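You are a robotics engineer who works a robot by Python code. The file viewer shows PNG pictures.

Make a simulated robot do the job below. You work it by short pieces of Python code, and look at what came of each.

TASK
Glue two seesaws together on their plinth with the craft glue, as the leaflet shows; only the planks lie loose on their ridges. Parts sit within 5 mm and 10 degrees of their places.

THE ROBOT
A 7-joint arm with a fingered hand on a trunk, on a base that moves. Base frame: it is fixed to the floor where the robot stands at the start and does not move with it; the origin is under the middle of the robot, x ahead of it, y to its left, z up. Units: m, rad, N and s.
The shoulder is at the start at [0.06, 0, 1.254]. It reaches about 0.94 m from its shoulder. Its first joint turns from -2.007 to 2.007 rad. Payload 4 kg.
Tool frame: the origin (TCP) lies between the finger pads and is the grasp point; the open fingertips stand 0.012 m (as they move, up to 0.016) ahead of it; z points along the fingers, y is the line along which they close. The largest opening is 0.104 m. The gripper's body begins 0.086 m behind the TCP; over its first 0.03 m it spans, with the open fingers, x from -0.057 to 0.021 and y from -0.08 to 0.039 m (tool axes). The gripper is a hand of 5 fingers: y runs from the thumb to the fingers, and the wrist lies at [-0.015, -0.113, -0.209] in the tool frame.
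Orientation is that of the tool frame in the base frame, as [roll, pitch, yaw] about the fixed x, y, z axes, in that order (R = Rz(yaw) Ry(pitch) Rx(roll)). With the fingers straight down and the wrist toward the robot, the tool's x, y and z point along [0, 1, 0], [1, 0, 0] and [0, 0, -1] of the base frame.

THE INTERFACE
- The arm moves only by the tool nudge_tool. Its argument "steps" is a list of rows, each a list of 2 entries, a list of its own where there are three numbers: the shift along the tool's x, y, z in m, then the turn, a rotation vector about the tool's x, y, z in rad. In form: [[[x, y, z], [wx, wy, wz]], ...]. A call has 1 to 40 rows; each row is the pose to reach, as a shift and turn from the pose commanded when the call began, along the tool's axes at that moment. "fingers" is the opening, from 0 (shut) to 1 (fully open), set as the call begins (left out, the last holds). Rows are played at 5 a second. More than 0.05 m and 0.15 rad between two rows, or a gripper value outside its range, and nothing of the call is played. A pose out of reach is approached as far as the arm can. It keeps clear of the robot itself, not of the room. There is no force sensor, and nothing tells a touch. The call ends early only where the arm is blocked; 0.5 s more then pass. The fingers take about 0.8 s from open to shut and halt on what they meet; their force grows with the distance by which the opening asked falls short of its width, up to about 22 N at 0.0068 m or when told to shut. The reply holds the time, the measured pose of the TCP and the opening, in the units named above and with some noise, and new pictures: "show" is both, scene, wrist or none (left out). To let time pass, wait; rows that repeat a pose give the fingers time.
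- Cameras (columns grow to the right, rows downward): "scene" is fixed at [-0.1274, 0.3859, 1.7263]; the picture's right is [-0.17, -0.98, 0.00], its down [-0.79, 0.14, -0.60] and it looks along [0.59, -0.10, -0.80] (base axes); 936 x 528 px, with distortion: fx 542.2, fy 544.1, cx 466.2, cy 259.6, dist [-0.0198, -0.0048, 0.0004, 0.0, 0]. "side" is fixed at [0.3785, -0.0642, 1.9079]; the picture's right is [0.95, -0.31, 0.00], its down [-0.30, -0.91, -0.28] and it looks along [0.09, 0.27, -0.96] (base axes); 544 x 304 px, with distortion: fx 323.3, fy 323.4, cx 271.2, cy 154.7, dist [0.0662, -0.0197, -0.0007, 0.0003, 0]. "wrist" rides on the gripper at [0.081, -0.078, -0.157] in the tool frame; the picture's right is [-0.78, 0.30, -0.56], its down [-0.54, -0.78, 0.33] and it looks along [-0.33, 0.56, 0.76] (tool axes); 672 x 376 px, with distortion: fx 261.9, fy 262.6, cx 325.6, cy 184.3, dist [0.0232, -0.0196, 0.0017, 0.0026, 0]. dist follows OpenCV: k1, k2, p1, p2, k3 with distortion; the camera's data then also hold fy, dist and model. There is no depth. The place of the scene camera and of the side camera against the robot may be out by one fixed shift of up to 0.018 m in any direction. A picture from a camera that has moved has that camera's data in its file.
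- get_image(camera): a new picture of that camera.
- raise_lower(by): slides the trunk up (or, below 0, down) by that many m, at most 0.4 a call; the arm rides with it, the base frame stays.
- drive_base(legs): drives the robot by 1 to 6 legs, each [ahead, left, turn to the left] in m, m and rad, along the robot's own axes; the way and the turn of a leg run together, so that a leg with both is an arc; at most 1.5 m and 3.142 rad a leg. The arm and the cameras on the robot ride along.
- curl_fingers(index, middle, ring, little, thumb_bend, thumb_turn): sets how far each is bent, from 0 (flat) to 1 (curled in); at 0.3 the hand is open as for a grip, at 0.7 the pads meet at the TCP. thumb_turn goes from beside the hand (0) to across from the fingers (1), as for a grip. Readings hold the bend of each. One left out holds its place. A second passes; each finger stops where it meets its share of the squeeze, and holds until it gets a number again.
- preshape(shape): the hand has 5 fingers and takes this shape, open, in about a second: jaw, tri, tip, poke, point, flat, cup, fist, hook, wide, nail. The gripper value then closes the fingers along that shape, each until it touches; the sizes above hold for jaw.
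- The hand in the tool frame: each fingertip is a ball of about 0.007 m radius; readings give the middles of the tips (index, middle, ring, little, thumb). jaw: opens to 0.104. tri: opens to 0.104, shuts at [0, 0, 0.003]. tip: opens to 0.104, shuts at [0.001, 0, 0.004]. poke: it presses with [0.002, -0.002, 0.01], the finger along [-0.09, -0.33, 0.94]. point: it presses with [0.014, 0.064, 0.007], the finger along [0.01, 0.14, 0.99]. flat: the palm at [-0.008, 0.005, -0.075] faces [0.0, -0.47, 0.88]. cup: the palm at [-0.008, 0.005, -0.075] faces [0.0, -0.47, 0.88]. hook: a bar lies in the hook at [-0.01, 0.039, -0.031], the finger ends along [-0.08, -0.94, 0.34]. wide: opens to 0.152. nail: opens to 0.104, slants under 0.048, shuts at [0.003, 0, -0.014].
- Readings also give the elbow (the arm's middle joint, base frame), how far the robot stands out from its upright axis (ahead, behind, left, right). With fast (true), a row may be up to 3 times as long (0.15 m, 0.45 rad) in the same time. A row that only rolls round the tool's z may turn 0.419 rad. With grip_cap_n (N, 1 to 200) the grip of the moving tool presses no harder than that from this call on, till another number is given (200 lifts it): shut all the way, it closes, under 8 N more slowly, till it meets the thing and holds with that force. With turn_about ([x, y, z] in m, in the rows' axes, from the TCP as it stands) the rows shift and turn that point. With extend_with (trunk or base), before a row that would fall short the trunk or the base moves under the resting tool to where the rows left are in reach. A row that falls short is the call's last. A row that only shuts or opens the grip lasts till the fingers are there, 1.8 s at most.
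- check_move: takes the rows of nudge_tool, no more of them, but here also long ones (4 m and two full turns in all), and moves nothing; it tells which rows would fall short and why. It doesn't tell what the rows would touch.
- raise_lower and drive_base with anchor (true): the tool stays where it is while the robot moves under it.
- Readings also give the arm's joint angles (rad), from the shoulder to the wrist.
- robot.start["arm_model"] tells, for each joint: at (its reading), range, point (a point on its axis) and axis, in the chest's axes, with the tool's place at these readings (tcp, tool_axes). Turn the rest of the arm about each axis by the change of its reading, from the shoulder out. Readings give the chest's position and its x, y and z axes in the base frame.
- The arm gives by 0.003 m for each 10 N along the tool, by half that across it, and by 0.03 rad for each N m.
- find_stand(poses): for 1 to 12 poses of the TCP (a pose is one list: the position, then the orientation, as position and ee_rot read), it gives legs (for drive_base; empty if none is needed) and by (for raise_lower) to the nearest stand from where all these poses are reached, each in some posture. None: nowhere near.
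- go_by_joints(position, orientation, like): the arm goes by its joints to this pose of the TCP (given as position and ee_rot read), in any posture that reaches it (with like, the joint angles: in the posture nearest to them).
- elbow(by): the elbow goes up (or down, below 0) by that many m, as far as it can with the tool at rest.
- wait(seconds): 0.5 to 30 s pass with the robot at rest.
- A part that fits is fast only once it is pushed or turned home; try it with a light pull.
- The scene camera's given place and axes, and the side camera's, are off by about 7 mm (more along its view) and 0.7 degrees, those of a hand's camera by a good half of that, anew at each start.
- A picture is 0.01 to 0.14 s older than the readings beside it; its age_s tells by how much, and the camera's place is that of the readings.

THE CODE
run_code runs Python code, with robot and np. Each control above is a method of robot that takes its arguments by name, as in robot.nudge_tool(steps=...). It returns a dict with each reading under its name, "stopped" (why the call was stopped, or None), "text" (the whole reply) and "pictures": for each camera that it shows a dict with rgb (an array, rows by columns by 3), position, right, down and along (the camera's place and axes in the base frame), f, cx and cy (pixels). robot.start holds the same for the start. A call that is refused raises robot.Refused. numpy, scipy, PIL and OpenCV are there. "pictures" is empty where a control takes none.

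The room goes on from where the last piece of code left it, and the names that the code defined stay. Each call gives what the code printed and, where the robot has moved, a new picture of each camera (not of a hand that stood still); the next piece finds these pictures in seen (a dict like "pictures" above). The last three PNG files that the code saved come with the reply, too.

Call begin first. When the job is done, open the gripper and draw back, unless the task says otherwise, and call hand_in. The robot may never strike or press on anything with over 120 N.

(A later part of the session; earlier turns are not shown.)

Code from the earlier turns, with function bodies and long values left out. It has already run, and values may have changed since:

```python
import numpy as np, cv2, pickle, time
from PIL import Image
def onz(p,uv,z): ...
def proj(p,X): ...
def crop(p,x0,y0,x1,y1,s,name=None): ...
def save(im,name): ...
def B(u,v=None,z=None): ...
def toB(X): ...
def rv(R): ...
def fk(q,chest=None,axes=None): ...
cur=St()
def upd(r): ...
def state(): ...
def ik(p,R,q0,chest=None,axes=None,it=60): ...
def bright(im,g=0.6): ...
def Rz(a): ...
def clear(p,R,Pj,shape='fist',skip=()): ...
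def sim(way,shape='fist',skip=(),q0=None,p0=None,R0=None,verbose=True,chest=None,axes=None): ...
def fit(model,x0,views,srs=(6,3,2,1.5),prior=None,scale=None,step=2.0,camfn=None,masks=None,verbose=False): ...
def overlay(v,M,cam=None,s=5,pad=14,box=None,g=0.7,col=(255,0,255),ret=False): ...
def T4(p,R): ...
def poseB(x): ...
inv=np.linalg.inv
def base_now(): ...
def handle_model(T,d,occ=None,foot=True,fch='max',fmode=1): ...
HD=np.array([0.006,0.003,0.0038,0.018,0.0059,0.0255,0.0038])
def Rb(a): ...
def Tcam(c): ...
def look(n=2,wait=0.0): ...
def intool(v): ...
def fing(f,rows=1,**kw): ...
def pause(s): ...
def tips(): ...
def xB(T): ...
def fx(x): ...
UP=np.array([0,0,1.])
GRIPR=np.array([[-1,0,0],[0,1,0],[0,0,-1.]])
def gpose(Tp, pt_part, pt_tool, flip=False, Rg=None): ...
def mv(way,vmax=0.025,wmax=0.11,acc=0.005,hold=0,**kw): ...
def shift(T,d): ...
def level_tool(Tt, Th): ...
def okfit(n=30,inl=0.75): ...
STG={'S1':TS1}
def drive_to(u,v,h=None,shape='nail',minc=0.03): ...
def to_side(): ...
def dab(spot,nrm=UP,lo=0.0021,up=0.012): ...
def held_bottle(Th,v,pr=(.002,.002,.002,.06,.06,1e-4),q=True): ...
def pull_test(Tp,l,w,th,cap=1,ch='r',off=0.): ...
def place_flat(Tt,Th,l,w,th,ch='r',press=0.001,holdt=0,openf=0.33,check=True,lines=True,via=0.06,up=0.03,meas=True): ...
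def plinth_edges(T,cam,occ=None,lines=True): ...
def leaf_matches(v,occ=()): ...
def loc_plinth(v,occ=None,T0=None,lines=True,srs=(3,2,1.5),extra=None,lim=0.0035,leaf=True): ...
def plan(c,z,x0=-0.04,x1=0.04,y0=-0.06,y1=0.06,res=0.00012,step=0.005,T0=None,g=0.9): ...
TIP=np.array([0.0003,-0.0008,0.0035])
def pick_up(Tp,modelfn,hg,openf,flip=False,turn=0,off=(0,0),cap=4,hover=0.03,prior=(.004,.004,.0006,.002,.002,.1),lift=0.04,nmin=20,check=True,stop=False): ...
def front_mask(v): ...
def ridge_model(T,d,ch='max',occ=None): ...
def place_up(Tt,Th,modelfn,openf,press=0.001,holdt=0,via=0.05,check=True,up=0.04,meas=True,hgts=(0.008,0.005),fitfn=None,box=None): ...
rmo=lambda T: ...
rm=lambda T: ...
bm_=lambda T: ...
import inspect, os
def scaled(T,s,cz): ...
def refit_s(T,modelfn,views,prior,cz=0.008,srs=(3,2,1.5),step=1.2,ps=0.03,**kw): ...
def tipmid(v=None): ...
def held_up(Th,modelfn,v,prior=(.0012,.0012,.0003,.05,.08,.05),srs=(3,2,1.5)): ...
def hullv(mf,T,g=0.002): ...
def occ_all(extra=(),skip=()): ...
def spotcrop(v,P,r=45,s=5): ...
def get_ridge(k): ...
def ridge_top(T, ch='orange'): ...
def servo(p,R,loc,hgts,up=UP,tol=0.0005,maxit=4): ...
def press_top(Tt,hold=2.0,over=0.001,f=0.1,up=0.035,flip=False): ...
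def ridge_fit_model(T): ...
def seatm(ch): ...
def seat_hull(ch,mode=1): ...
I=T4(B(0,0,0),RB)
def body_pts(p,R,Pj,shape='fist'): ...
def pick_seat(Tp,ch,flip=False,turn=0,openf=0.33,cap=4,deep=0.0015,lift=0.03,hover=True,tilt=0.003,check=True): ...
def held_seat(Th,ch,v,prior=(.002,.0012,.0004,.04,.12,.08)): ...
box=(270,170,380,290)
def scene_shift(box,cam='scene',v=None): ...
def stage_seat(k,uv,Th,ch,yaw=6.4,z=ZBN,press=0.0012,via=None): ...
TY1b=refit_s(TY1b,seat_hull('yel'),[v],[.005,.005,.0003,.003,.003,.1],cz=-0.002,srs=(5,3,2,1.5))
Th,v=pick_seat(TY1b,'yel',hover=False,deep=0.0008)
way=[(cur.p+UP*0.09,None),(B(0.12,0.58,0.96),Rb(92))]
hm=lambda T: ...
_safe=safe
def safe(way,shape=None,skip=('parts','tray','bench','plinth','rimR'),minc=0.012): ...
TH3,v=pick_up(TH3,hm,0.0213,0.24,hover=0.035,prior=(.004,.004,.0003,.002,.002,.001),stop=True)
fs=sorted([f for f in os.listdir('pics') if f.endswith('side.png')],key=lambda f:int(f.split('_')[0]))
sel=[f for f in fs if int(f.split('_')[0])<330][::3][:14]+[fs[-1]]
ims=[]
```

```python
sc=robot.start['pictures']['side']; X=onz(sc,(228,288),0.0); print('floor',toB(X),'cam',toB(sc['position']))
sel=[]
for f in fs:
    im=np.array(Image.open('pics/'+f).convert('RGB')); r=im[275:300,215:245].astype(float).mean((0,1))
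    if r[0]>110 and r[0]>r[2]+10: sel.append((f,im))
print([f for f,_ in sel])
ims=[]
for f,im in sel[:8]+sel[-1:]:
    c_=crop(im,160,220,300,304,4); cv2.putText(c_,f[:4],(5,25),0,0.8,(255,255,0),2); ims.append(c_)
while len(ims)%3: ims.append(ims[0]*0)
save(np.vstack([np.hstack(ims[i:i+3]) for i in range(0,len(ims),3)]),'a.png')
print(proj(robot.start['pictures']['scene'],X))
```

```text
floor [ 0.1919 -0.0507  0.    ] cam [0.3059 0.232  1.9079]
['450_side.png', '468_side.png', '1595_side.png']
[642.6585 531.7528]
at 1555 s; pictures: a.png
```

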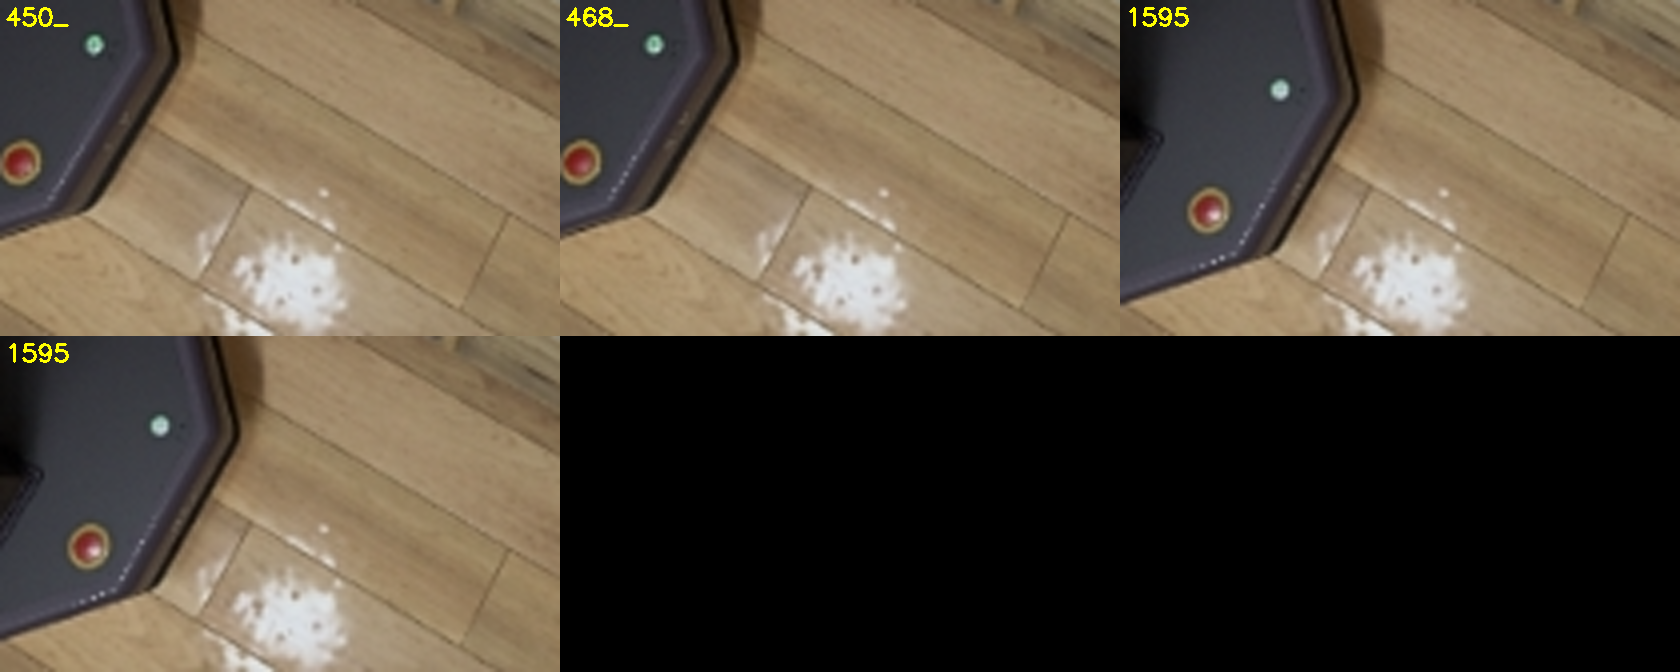

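```python
def pick_up(Tp,modelfn,hg,openf,flip=False,turn=0,off=(0,0),cap=3,hover=0.03,prior=(.004,.004,.0003,.002,.002,.1),lift=0.04,nmin=20,check=True,stop=False,first=True,cz=0.012,yawp=0.01,narrow=None):
    Rg=Rz(turn)@GRIPR; pose=lambda T:gpose(T,[off[0],off[1],hg],TIP,flip,Rg)
    p,R=pose(Tp); way=([(p+UP*(hover+0.04),R)] if first else [])+[(p+UP*hover,R,0.012)]
    if check: safe(way,minc=0.008)
    mv(way,fingers=openf); v=look()
    Tp=refit_s(Tp,modelfn,[v],list(prior),srs=(4,3,2,1.5),cz=cz); okfit(nmin); print('hover',fx(xB(Tp)),fit.n,round(fit.med,2),cur.w); p,R=pose(Tp); pick_up.vh=v; pick_up.Tp=Tp
    if stop: return Tp,v
    def re(v,pr,srs):
        try: T=refit_s(Tp,modelfn,[v],pr,srs=srs,cz=cz); okfit(nmin*0.5,0.6); return T
        except Exception as e: print('no fit',e); return Tp
    mv([(p+UP*0.014,R,0.006)]); v=look()
    Tp=re(v,[.0015,.0015,.0002,.002,.002,yawp],(2.5,1.5)); p,R=pose(Tp); print('low',np.round((v['T'][:3,3]-p)@R*1000,1))
    mv([(p+UP*0.006,R,0.004)]); v=look(); Tp=re(v,[.001,.001,.0002,.002,.002,yawp],(2,1.5)); p,R=pose(Tp)
    mv([(p,R,0.004)]); v=look(); pick_up.va=v; Tp=re(v,[.001,.001,.0002,.002,.002,yawp],(2,1.5))
    p,R=pose(Tp); e=(v['T'][:3,3]-p)@R; print('at',np.round(e*1000,1))
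    for k in range(2):
        if abs(e[0])<0.0007 and abs(e[2])<0.0012: break
        mv([(cur.p-R@(e*[0.9,0.5,0.8]),None,0.003)]); v=look(); pick_up.va=v; Tp=re(v,[.001,.001,.0002,.002,.002,yawp],(2,1.5)); p,R=pose(Tp); e=(v['T'][:3,3]-p)@R; print('at',np.round(e*1000,1))
    Th=inv(v['T'])@Tp
    if turn: Th=Th@T4([0,0,0],Rz(turn))
    if flip: Th=Th@T4([0,0,0],Rz(180))
    if narrow: fing(narrow)
    fing(0,grip_cap_n=cap); w0=cur.w; pick_up.vb=look()
    mv([(cur.p+UP*0.012,None,0.004),(cur.p+UP*lift,None,0.01)]); v=look(); print('w',w0,cur.w,tips())
    return Th,v
HPR=(.004,.004,.0003,.002,.002,.001)
Th0,v=pick_up(TH3,hm,0.0213,0.36,hover=0.03,prior=HPR,first=False,yawp=0.001,cap=2.5,nmin=16)
print(np.round(Th0[:3,3]*1000,1))
def held_handle(Th,v,mf=hm,prior=(.0015,.0015,.0003,.08,.08,.001)):
    # turn about the head, not the foot
    Tc=shift(Th,[0,0,0.0213]); f=lambda T:mf(shift(T,[0,0,-0.0213]))
    Tc=refit_s(Tc,f,[intool(v)],prior,cz=-0.009,masks=[front_mask(v)],ps=0.015); Th=shift(Tc,[0,0,-0.0213])
    print('held foot',np.round(Th[:3,3]*1000,1),'head',np.round(Tc[:3,3]*1000,1),np.round(np.degrees(rv((GRIPR.T@Th[:3,:3]))),1),fit.n,round(fit.med,2),round(fit.inl,2),'s %.3f'%refit_s.s,'mid',np.round(tipmid(v)*1000,1)); return Th
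Ths=[held_handle(Th0,vv) for vv in(pick_up.va,pick_up.vb,v)]; Th=Ths[-1]
save(np.hstack([overlay(vv,hm(T),cam=intool(vv),s=7,box=(280,190,360,270)) for vv,T in zip((pick_up.va,pick_up.vb,v),Ths)]),'a.png')
```

```text
clear {} err 0.0001 jm [1.41 1.33 1.66 1.06 0.65 1.33 1.46] q [ 0.54  1.38  0.9   1.59 -2.21  0.68  1.55]
hover [-0.2637, 0.6877, 0.825, 0.0, 0.0, -0.0] 32 0.12 0.0377
low [  0.5   0.4 -13.6]
at [-1.6  0.8 -0.4]
at [ 0.8 -0.1 -0.7]
at [-0.6  0.2 -0.2]
w 0.0043 0.0038 [[0.5, 11.2, 5.6], [0.4, -13.0, 3.3]]
[ 0.9 -1.  25. ]
held foot [ 0.8 -1.  24.9] head [ 0.9 -1.   3.6] [ 0.1 -0.4 -0.3] 33 0.12 0.91 s 0.012 mid [ 0.1 -0.3  3.2]
held foot [ 1.7 -1.3 25. ] head [ 2.2 -0.5  3.7] [-2.2 -1.5 -0.3] 21 0.13 0.9 s 0.007 mid [-0.  -0.3  4.2]
held foot [ 2.2 -2.  25. ] head [ 2.5 -0.9  3.7] [-2.9 -0.7 -0.3] 17 0.12 0.94 s 0.004 mid [ 0.4 -0.9  4.4]
at 1565 s; pictures: scene, wrist, side, a.png
```

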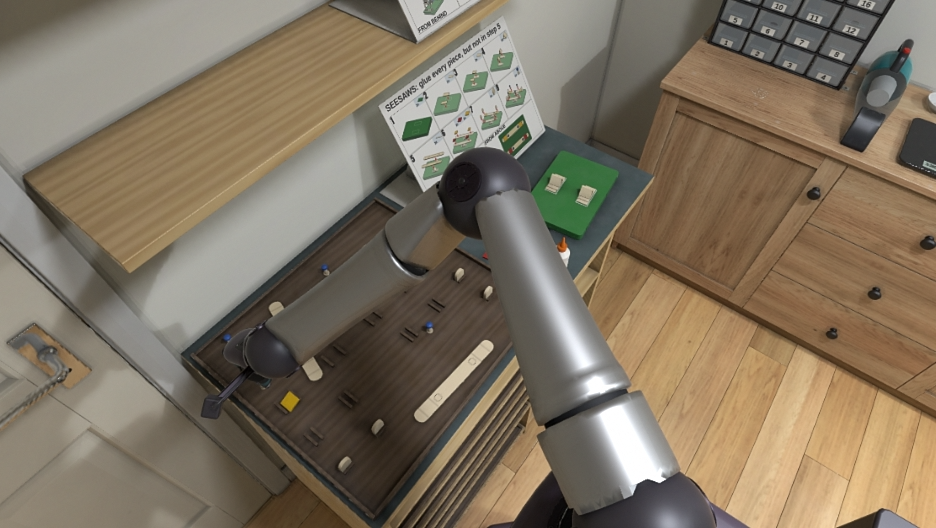

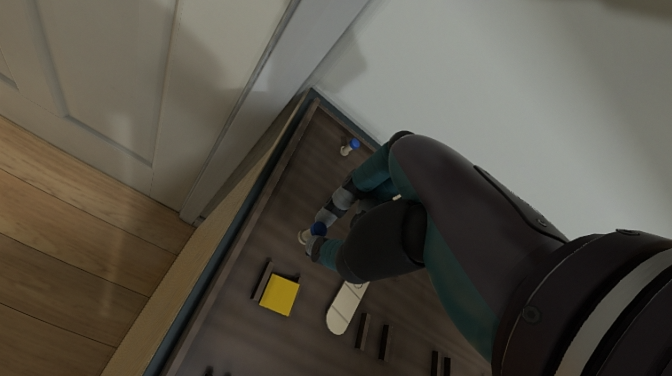

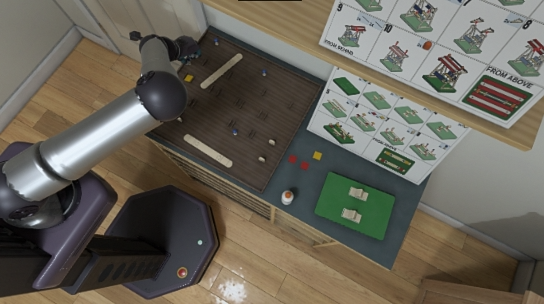

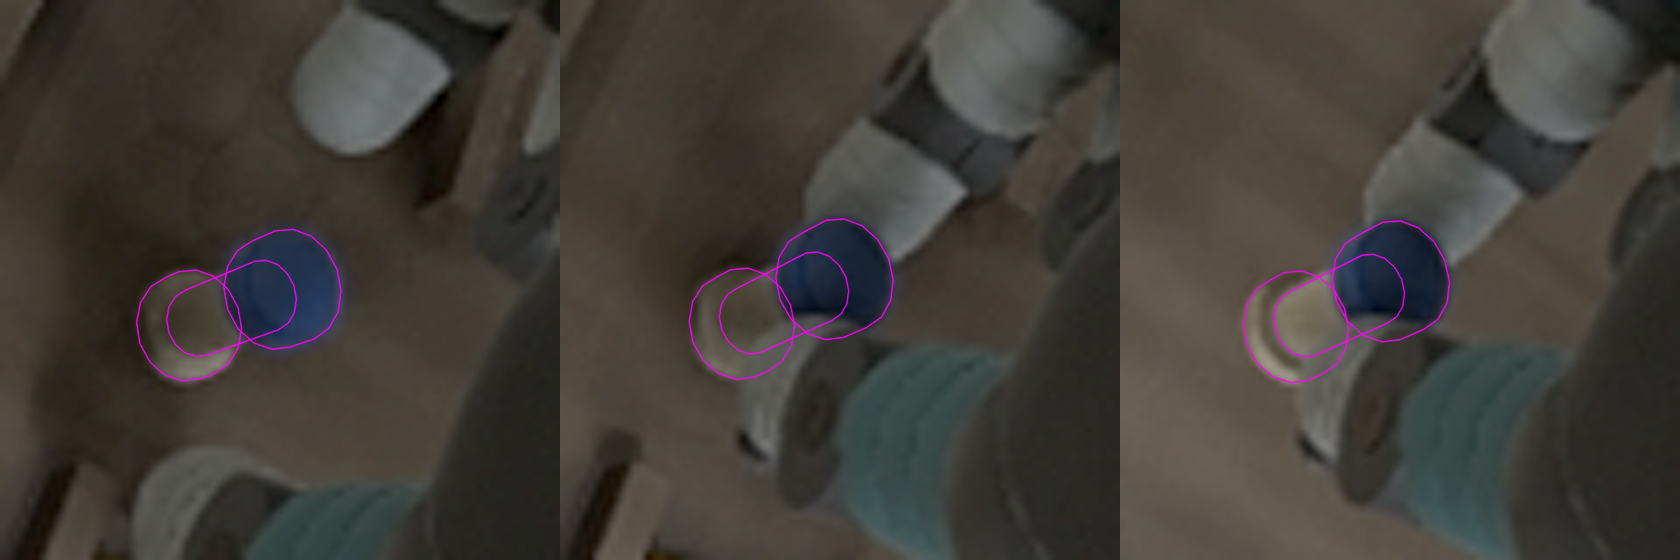

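```python
mv([(cur.p-UP*0.036,None,0.012)])
for k in range(4):
    v=look(2); Th=held_handle(Th,v); print(cur.t,tips()); pause(3)
```

```text
held foot [ 2.5 -1.2 25. ] head [ 2.9 -0.3  3.7] [-2.6 -1.3 -0.3] 21 0.21 0.9 s 0.007 mid [ 1.2 -0.6  3.2]
1565.9 [[1.1, 11.1, 3.9], [1.4, -12.3, 2.5]]
held foot [ 2.  -1.1 25. ] head [ 2.5 -0.4  3.7] [-1.7 -1.4 -0.3] 21 0.12 0.95 s 0.006 mid [ 0.3 -0.7  3.4]
1568.9 [[1.1, 11.1, 3.9], [-0.6, -12.5, 3.0]]
held foot [ 2.4 -0.6 25. ] head [ 2.8 -0.2  3.7] [-1.2 -1.  -0.3] 24 0.1 1.0 s 0.006 mid [ 0.7 -0.6  3.2]
1571.9 [[1.1, 11.1, 3.9], [0.2, -12.4, 2.6]]
held foot [ 2.5 -0.7 25. ] head [ 2.8 -0.2  3.7] [-1.3 -0.9 -0.3] 24 0.11 1.0 s 0.003 mid [ 0.7 -0.6  3.2]
1574.9 [[1.1, 11.1, 3.9], [0.2, -12.4, 2.6]]
at 1578 s; pictures: scene, wrist, side
```

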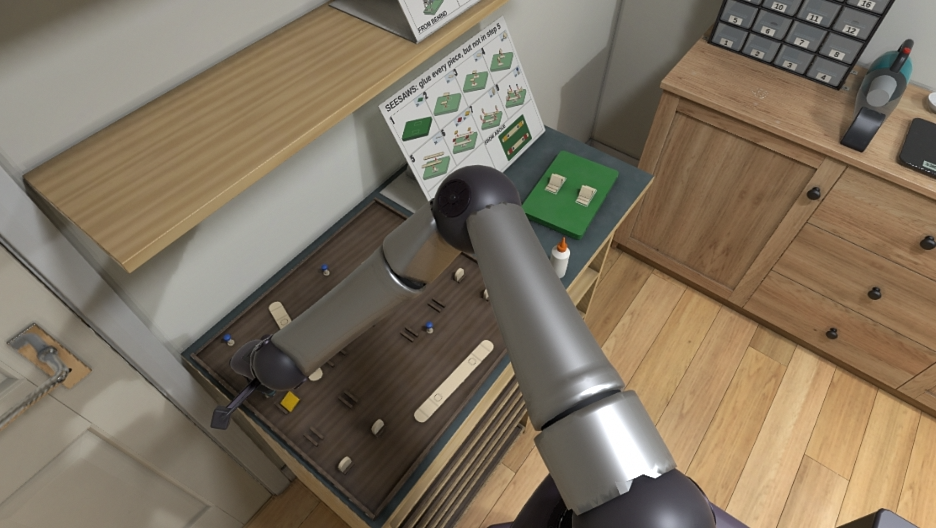

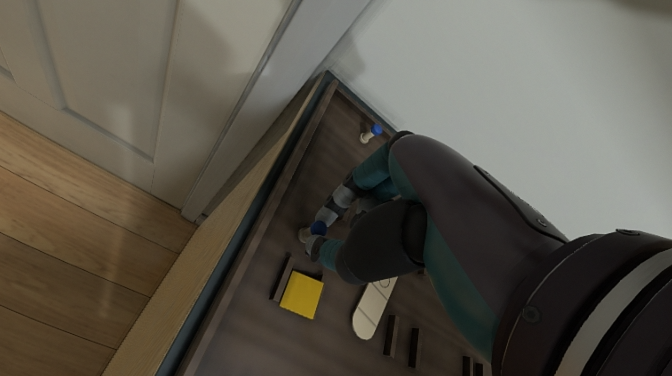

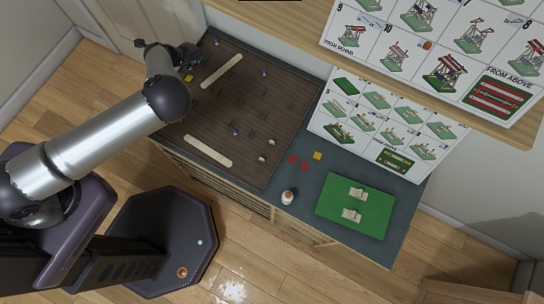

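```python
def stage_up(k,uv,Th,mf,heldfn,openf,yaw=0.,z=0.825,press=0.0008,via=None,cz=0.012,yp=0.001,hi=0.05,up=0.04):
    Tt=poseB([uv[0],uv[1],z,np.radians(yaw)]); p,R=level_tool(Tt,Th)
    way=(via or [])+[(p+UP*hi,R),(p+UP*0.012,R,0.01)]; safe(way,minc=0.008)
    mv(way); v=look(); Th=heldfn(Th,v); okfit(12,0.6); p,R=level_tool(Tt,Th)
    mv([(p+UP*0.004,R,0.005)]); look(); mv([(p-UP*press,R,0.003)],hold=1); v=look(); print('down',np.round((cur.p-p)@R*1000,1)); heldfn(Th,v); stage_up.va=v
    fing(openf); stage_up.vb=look(); mv([(cur.p+UP*up,None,0.008)]); v=look()
    T=refit_s(Tt,mf,[v],[.004,.004,.0002,.003,.003,yp],cz=cz); print('staged',fx(xB(T)),fit.n,round(fit.inl,2),cur.t); STG[k]=T; return v
v=stage_up('H3',(0.085,0.505),Th,hm,held_handle,0.3,yaw=-20,via=[(cur.p+UP*0.05,None),(B(-0.08,0.61,0.90),Rb(80))])
save(np.hstack([bright(crop(vv,280,190,360,270,7),0.7) for vv in(stage_up.va,stage_up.vb)]+[cv2.resize(overlay(v,hm(STG['H3']),s=7,pad=28),(560,560))]),'a.png')
```

```text
clear {} err 0.0001 jm [0.53 1.33 1.64 0.74 0.29 1.32 1.39] q [ 1.42  1.3   0.78  1.85 -2.57  0.41  1.58]
held foot [ 2.6 -0.6 24.9] head [ 2.8 -0.1  3.7] [-1.3 -0.4 -0.3] 22 0.13 0.95 s 0.007 mid [ 0.7 -0.6  3.2]
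down [-0.  -0.2  0.3]
held foot [ 2.3 -0.2 24.9] head [ 2.4 -0.   3.6] [-0.5 -0.3 -0.3] 20 0.16 0.95 s 0.008 mid [ 0.7 -0.6  3.2]
staged [0.0838, 0.5062, 0.825, -20.0, 0.0, 0.0] 32 0.91 1589.4
at 1589 s; pictures: scene, wrist, side, a.png
```

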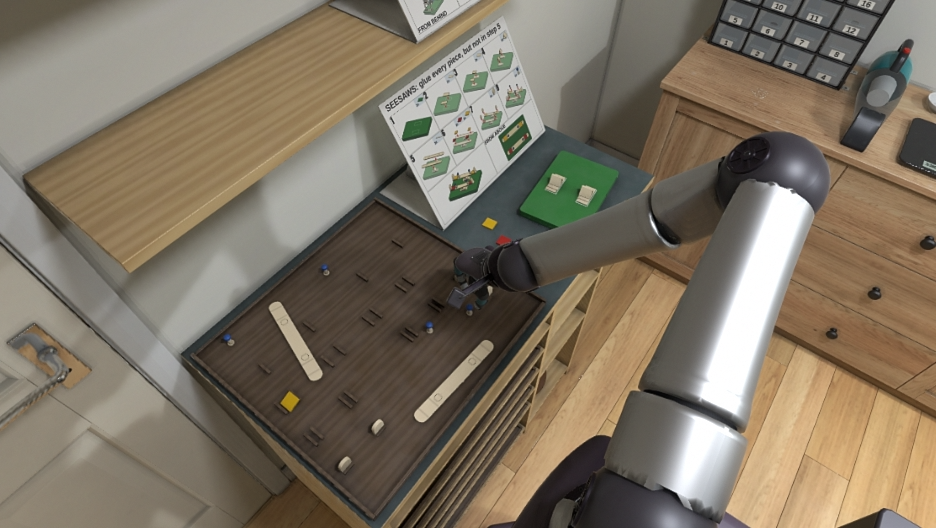

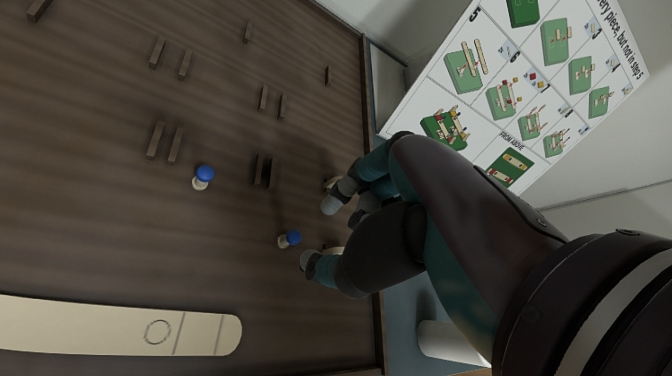

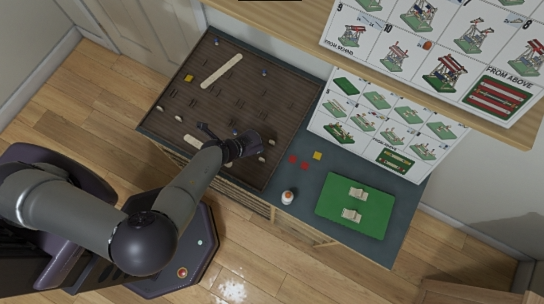

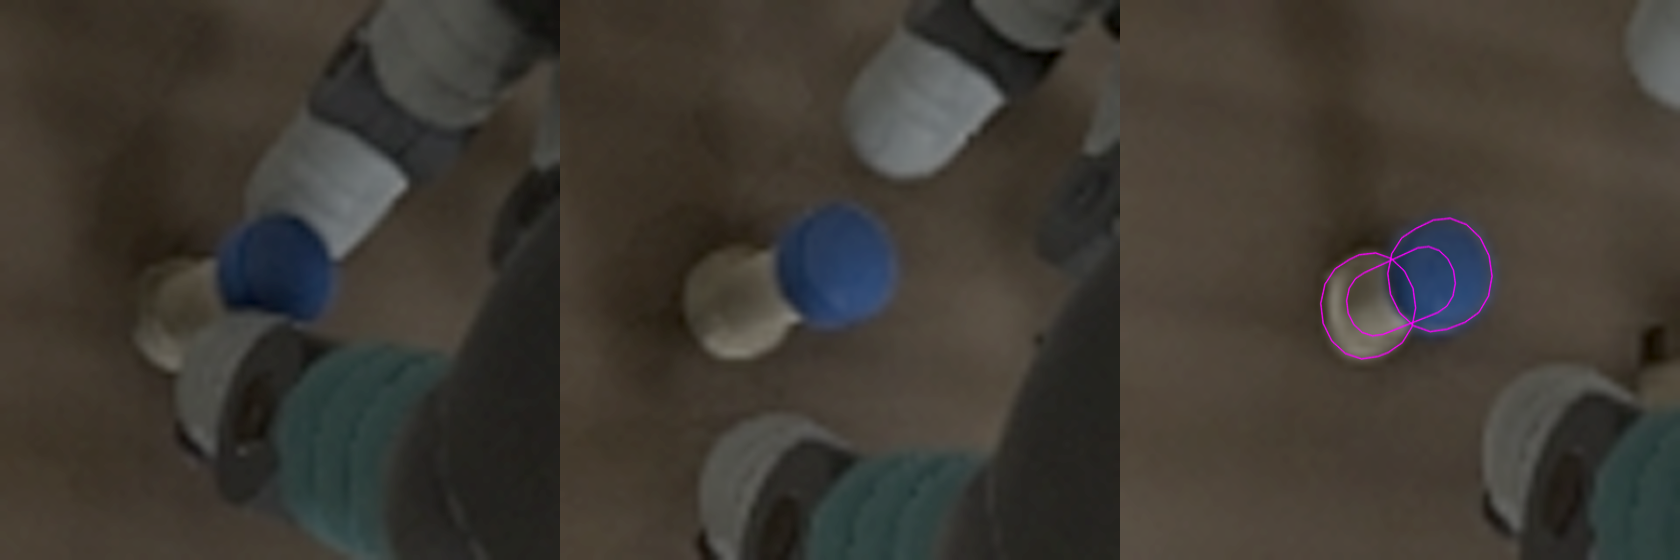

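```python
TH4=poseB([-0.2406,0.8276,0.825,np.radians(20)])
mv([(cur.p+UP*0.04,None)])
way=[(B(-0.12,0.66,0.93),Rb(95))]; safe(way); mv(way)
TH4,v=pick_up(TH4,hm,0.0213,0.30,hover=0.035,prior=HPR,stop=True,nmin=16,off=(0.001,0))
save(plan(v,0.837,-0.31,-0.19,0.78,0.89,res=0.00015,step=0.01,T0=I,g=0.6),'a.png'); state()
```

```text
clear {} err 0.0001 jm [0.62 1.39 1.78 0.73 0.49 1.66 1.44] q [ 0.74  1.08  0.67  1.7  -2.07  0.24  1.38]
clear {'shelf': -0.003, 'wall': 0.008} err 0.0002 jm [1.34 1.34 2.   0.86 0.82 1.51 0.97] q [-0.1   1.37 -0.29  0.89 -2.02 -0.46  2.  ]
Traceback (most recent call last):
  File "code122", line 4, in <module>
    TH4,v=pick_up(TH4,hm,0.0213,0.30,hover=0.035,prior=HPR,stop=True,nmin=16,off=(0.001,0))
          ~~~~~~~^^^^^^^^^^^^^^^^^^^^^^^^^^^^^^^^^^^^^^^^^^^^^^^^^^^^^^^^^^^^^^^^^^^^^^^^^^
  File "code119", line 4, in pick_up
    if check: safe(way,minc=0.008)
              ~~~~^^^^^^^^^^^^^^^^
  File "code116", line 8, in safe
    return _safe(way,shape,skip,minc)
AssertionError: too close
at 1595 s; pictures: scene, wrist, side
```

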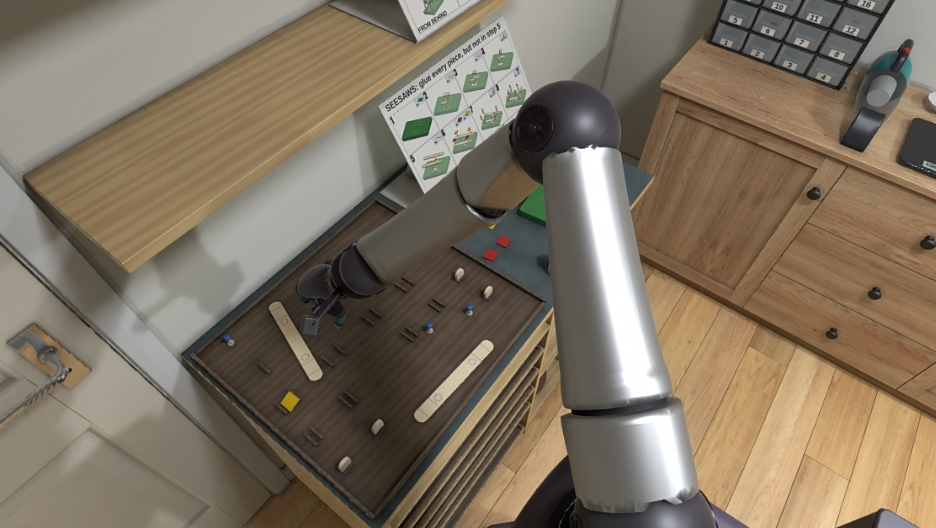

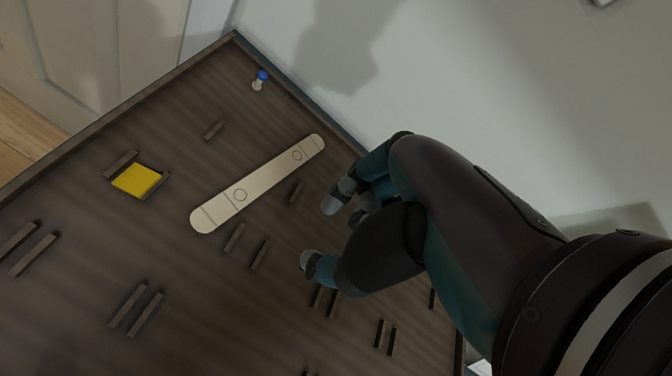

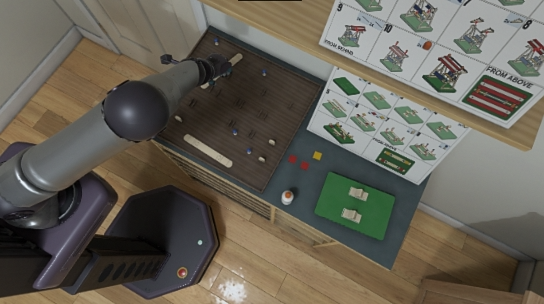

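```python
print(cur.r['chest position'],toB(cur.r['elbow']))
for dz in(0,-0.1,-0.18):
    ch=np.array(cur.r['chest position'])+[0,0,dz]; q0,e,_=ik(cur.p,cur.R,cur.q,chest=ch)
    for yaw in(-25,-10,0):
        p,R=gpose(poseB([-0.2406,0.8276,0.825,np.radians(yaw)]),[0,0,0.0213],TIP); print(dz,yaw,end=' ')
        sim([(p+UP*0.06,R),(p,R)],'pt',skip=('parts','tray','bench','plinth'),q0=q0,chest=ch)
```

```text
[-0.0992, 0.1843, 1.2364] [0.002  0.3357 1.4039]
0 -25 clear {'shelf': 0.018, 'wall': 0.017} err 0.0 jm [1.29 1.19 1.87 0.83 0.84 1.25 1.53] q [ 0.16  1.51  0.66  0.86 -1.64  0.7   1.44]
0 -10 clear {'shelf': 0.018, 'wall': 0.015} err 0.0001 jm [1.3  1.22 1.92 0.88 0.85 1.45 1.59] q [ 0.2   1.48  0.6   0.91 -1.54  0.49  1.18]
0 0 clear {'shelf': 0.018, 'wall': 0.016} err 0.0002 jm [1.31 1.22 1.91 0.88 0.86 1.56 1.61] q [ 0.23  1.48  0.6   0.91 -1.39  0.38  0.87]
-0.1 -25 clear {'shelf': 0.048, 'wall': 0.017} err 0.0654 jm [1.34 1.05 1.1  0.95 0.72 1.2  0.  ] q [-0.61  1.66 -1.47  0.99 -1.6  -0.79  3.  ]
-0.1 -10 clear {'shelf': 0.037, 'wall': 0.015} err 0.0001 jm [1.53 1.05 1.79 0.97 0.67 1.5  0.09] q [-0.4   1.3  -0.71  1.04 -2.16 -0.42  2.88]
-0.1 0 clear {'shelf': 0.031, 'wall': 0.016} err 0.0 jm [1.63 1.05 1.97 0.98 0.67 1.52 0.37] q [-0.29  1.24 -0.53  1.04 -2.15 -0.39  2.58]
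-0.18 -25 clear {'shelf': 0.056, 'wall': 0.017} err 0.0668 jm [1.33 0.91 1.01 0.96 0.49 1.07 0.  ] q [-0.62  1.56 -1.56  1.02 -1.62 -0.92  3.  ]
-0.18 -10 clear {'shelf': 0.051, 'wall': 0.015} err 0.0022 jm [1.53 0.91 1.8  1.   0.48 1.39 0.  ] q [-0.4   1.15 -0.71  1.06 -2.32 -0.51  2.97]
-0.18 0 clear {'shelf': 0.045, 'wall': 0.016} err 0.0 jm [1.64 0.91 1.97 1.   0.48 1.41 0.23] q [-0.29  1.09 -0.53  1.07 -2.34 -0.49  2.72]
at 1595 s; pictures: none, as the robot has not moved
```

```python
def realclear(shape='pt',skip=('parts','tray','bench','plinth','rimR')):
    Pj=fk(cur.q,cur.r['chest position'],cur.r['chest axes'])[0]; return {k:round(v,3) for k,v in clear(cur.p,cur.R,Pj,shape,skip).items() if v<0.1}
upd(robot.elbow(by=-0.13)); state(); print(realclear())
TH4=poseB([-0.2406,0.8276,0.825,np.radians(-10)]); p,R=gpose(TH4,[0,0,0.0213],TIP)
way=[(B(-0.21,0.75,0.91),R)]; safe(way); mv(way); state(); print(realclear())
sim([(p+UP*0.045,R),(p,R)],'pt',skip=('parts','tray','bench','plinth'))
```

```text
t 1596.0 tcpB [-0.1205  0.6605  0.9292] rpy [180.    0.1 138.4] w 0.0289 q [ 1.04  1.45  1.18  1.72 -2.04  0.66  0.89] elbowB [0.095 0.289 1.279] chest z 1.2351
{}
clear {'shelf': 0.073} err 0.0 jm [0.99 1.14 1.35 0.99 0.71 1.1  1.76] q [ 0.65  1.56  1.22  1.4  -2.15  0.91  1.24]
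t 1598.8 tcpB [-0.21  0.75  0.91] rpy [-179.9    0.   123.4] w 0.0289 q [ 0.66  1.56  1.22  1.4  -2.14  0.91  1.24] elbowB [0.007 0.389 1.24 ] chest z 1.2359
{'shelf': 0.071, 'wall': 0.094}
clear {'shelf': 0.058, 'wall': 0.015} err 0.0 jm [1.38 0.99 1.32 0.88 0.75 1.12 1.81] q [ 0.38  1.72  1.22  0.91 -2.07  0.78  1.06]
at 1599 s; pictures: scene, wrist, side
```

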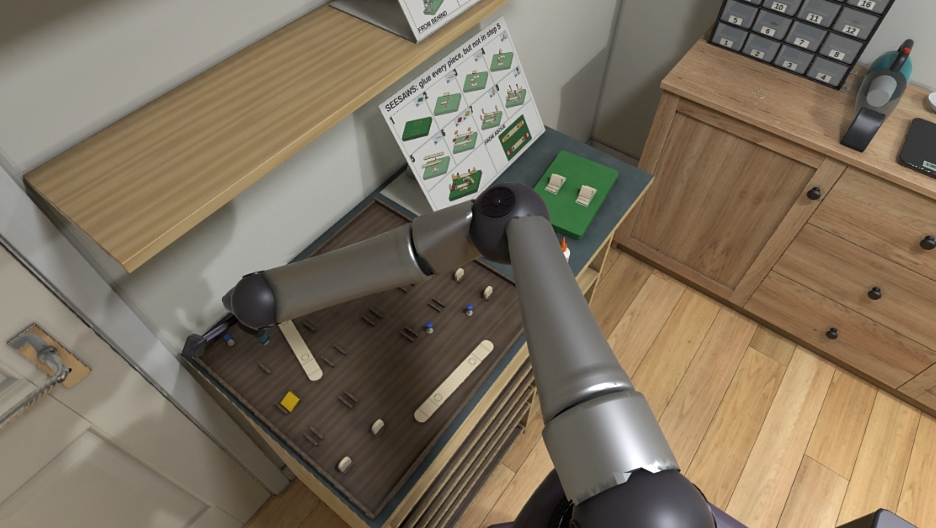

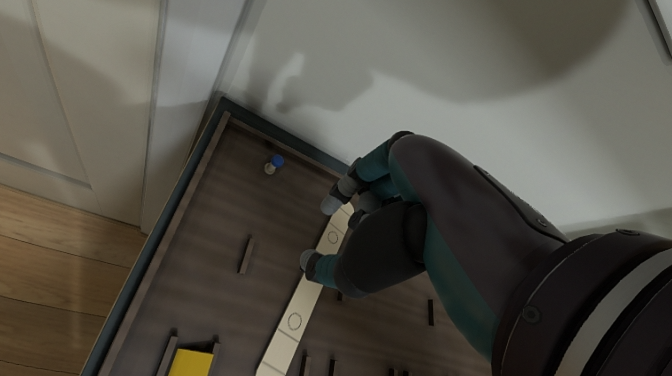

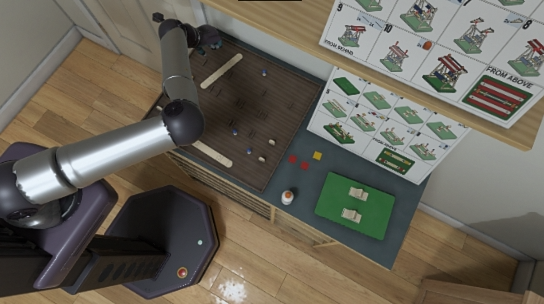

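```python
v=look(4)
TH4=refit_s(TH4,hm,[v],list(HPR),srs=(4,3,2,1.5),cz=0.012); print(fx(xB(TH4)),fit.n,fit.inl)
save(np.hstack([plan(v,z,-0.31,-0.19,0.79,0.92,res=0.00016,step=0.01,T0=I,g=0.55) for z in(0.837,0.8195)]),'a.png')
```

```text
[-0.2403, 0.8275, 0.825, -10.0, 0.0, 0.0] 32 1.0
at 1599 s; pictures: a.png
```

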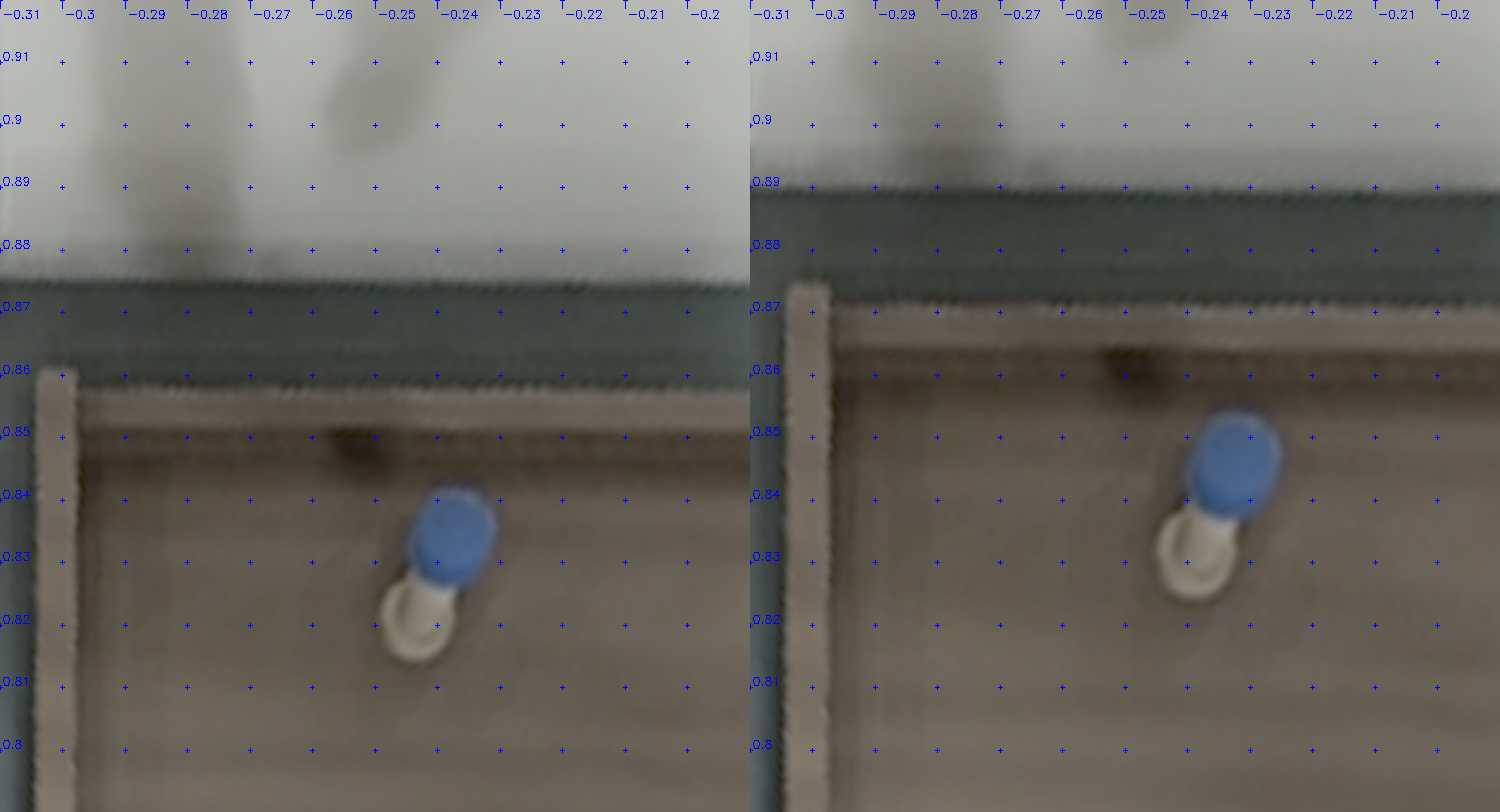

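```python
TH4=poseB([-0.2403,0.8275,0.825,np.radians(-18)])
Th0,v=pick_up(TH4,hm,0.0213,0.27,hover=0.035,prior=HPR,first=False,yawp=0.001,cap=2.5,nmin=16,off=(0.0012,0),lift=0.03)
print(realclear())
Ths=[held_handle(Th0,vv) for vv in(pick_up.va,pick_up.vb,v)]; Th=Ths[-1]
save(np.hstack([overlay(vv,hm(T),cam=intool(vv),s=7,box=(280,190,360,270)) for vv,T in zip((pick_up.va,pick_up.vb,v),Ths)]),'a.png')
```

```text
clear {'shelf': 0.065, 'wall': 0.016} err 0.0 jm [1.34 1.05 1.33 0.92 0.72 1.09 1.76] q [ 0.37  1.66  1.24  0.95 -2.08  0.92  1.21]
hover [-0.2404, 0.8266, 0.825, -18.0, 0.0, 0.0] 32 0.09 0.0268
low [ -0.2  -0.9 -15. ]
at [-0.5 -0.2 -0.4]
w 0.0065 0.0065 [[2.0, 10.6, 3.8], [-0.2, -12.6, 2.6]]
{'shelf': 0.069, 'wall': 0.017}
held foot [ 1.9 -0.5 25.2] head [ 2.  -0.6  3.9] [ 0.3 -0.2  0.1] 33 0.1 0.91 s 0.006 mid [ 0.2 -0.8  4.1]
held foot [ 1.7 -0.5 25.1] head [ 1.6 -0.1  3.8] [-1.   0.3  0.1] 20 0.17 0.95 s 0.007 mid [ 0.9 -1.   3.2]
held foot [ 1.9 -0.4 25.1] head [1.7 0.  3.8] [-1.1  0.6  0.1] 21 0.19 0.95 s 0.010 mid [ 0.9 -1.   3.2]
at 1607 s; pictures: scene, wrist, side, a.png
```

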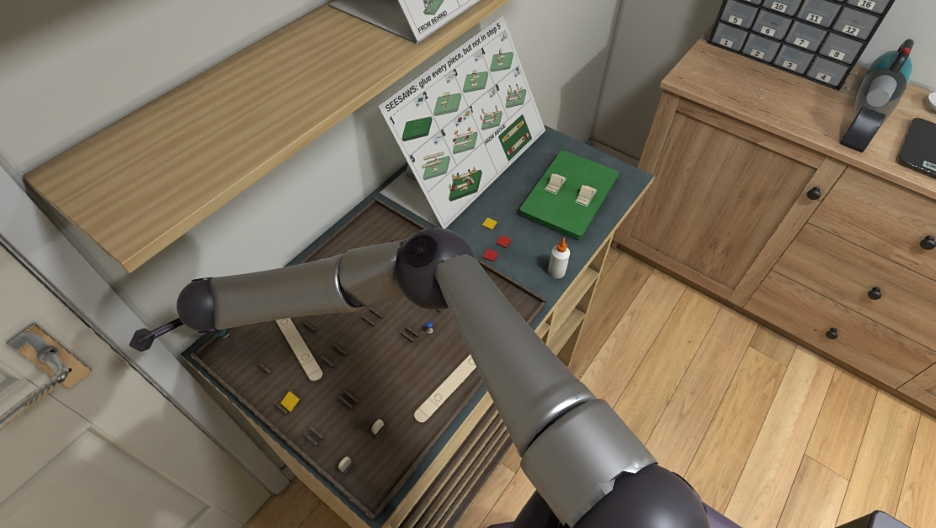

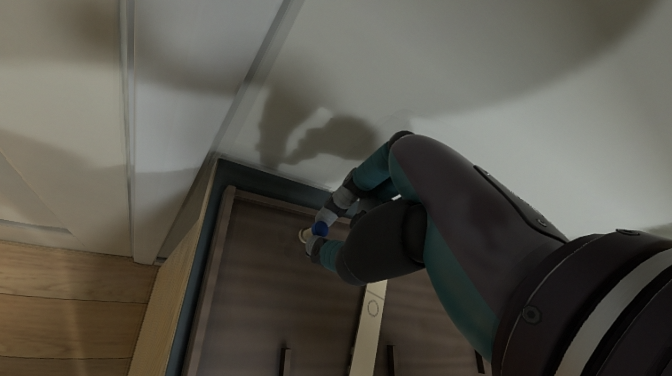

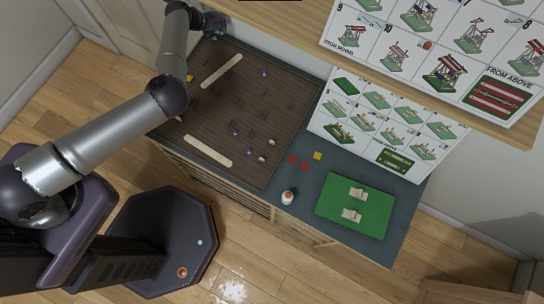

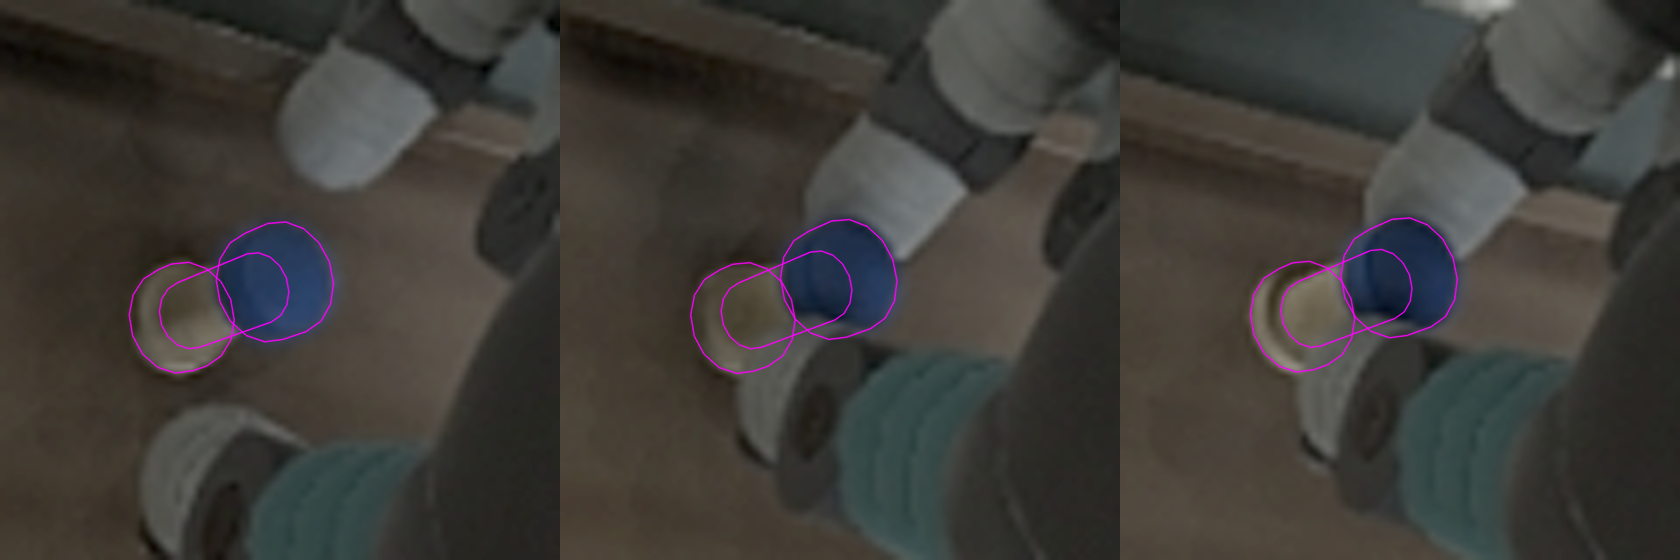

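```python
v=stage_up('H4',(0.042,0.492),Th,hm,held_handle,0.3,yaw=-20,via=[(B(-0.22,0.76,0.90),None),(B(-0.08,0.61,0.90),Rb(75))]); state()
TH2=poseB([-0.0167,0.7991,0.825,np.radians(-15)]); p,R=gpose(TH2,[0,0,0.0213],TIP)
sim([(cur.p+UP*0.02,None),(p+UP*0.06,R),(p,R)],'pt',skip=('parts','tray','bench','plinth'))
```

```text
clear {'shelf': 0.068, 'wall': 0.04} err 0.0002 jm [0.39 1.1  1.36 0.61 0.35 1.03 1.55] q [ 1.56  1.45  0.97  1.99 -2.52  0.65  1.38]
held foot [ 1.9 -0.3 25.1] head [1.7 0.2 3.8] [-1.2  0.8  0.1] 21 0.12 0.95 s 0.008 mid [ 0.9 -1.   3.2]
down [-0.5  0.2  0.9]
held foot [ 1.8 -0.3 25.1] head [1.6 0.2 3.8] [-1.2  0.4  0.1] 22 0.15 1.0 s 0.007 mid [ 0.2 -1.4  3.2]
staged [0.0432, 0.4919, 0.825, -20.0, -0.0, 0.0] 32 0.97 1618.9
t 1618.9 tcpB [0.0437 0.4921 0.8893] rpy [179.8  -0.1 113.3] w 0.0293 q [ 1.56  1.37  1.    2.03 -2.44  0.64  1.36] elbowB [0.139 0.117 1.294] chest z 1.2246
clear {'shelf': 0.057, 'wall': 0.044} err 0.0 jm [0.4  1.09 1.48 0.61 0.5  1.35 1.66] q [ 0.71  1.61  1.04  0.94 -1.76  0.58  0.78]
at 1619 s; pictures: scene, wrist, side
```

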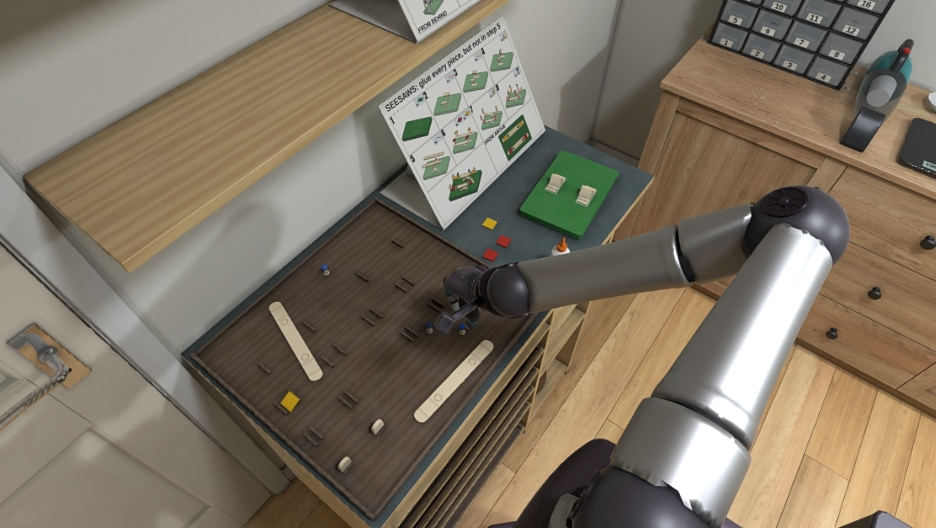

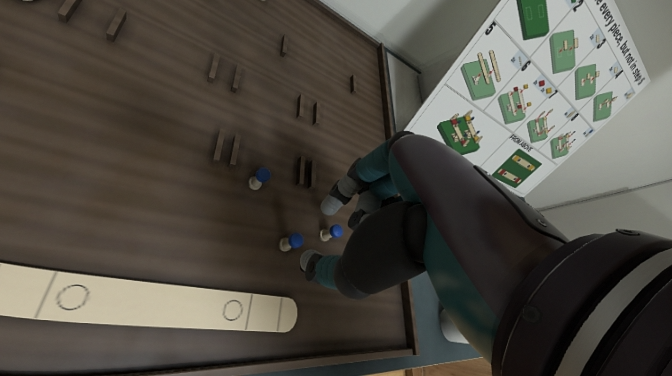

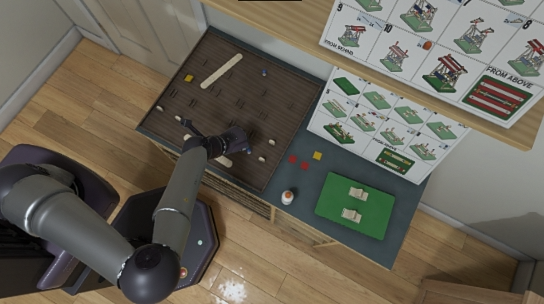

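```python
mv([(cur.p+UP*0.025,None)])
Th0,v=pick_up(TH2,hm,0.0213,0.30,hover=0.035,prior=HPR,yawp=0.001,cap=2.5,nmin=16,off=(0.0012,0),lift=0.03)
print(realclear()); Th=held_handle(Th0,v); okfit(12,0.6)
v=stage_up('H2',(0.012,0.622),Th,hm,held_handle,0.3,yaw=-10,hi=0.03)
STG['H1']=poseB([0.0072,0.5422,0.825,0])
```

```text
clear {'shelf': 0.043, 'wall': 0.044} err 0.0001 jm [0.48 1.16 1.47 0.66 0.56 1.33 1.67] q [ 0.74  1.55  1.06  0.99 -1.73  0.62  0.76]
hover [-0.0161, 0.799, 0.825, -15.0, 0.0, 0.0] 32 0.09 0.0293
low [ -1.6   0.  -13.9]
at [ 0.9  0.6 -0.5]
at [0.6 0.  0. ]
w 0.006 0.006 [[1.2, 8.5, 4.8], [0.6, -14.1, 3.5]]
{'shelf': 0.078, 'wall': 0.045}
held foot [ 1.1 -2.1 24.8] head [ 0.7 -1.7  3.5] [-0.9  1.  -0.2] 21 0.12 1.0 s 0.008 mid [ 0.9 -2.8  4.2]
clear {'wall': 0.074} err 0.0001 jm [0.77 1.19 1.56 0.99 0.65 1.44 1.85] q [ 1.18  1.44  0.95  1.64 -2.21  0.49  1.15]
held foot [ 1.2 -2.5 24.7] head [ 0.8 -2.1  3.4] [-1.1  1.1 -0.2] 21 0.19 0.95 s 0.011 mid [ 0.8 -3.5  3.9]
down [-0.1  0.3  1. ]
held foot [ 0.9 -2.6 24.7] head [ 0.8 -2.1  3.4] [-1.5  0.4 -0.2] 22 0.17 1.0 s 0.008 mid [ 0.8 -3.5  3.9]
staged [0.0114, 0.6227, 0.825, -10.0, -0.0, -0.0] 32 1.0 1640.4
at 1640 s; pictures: scene, wrist, side
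```

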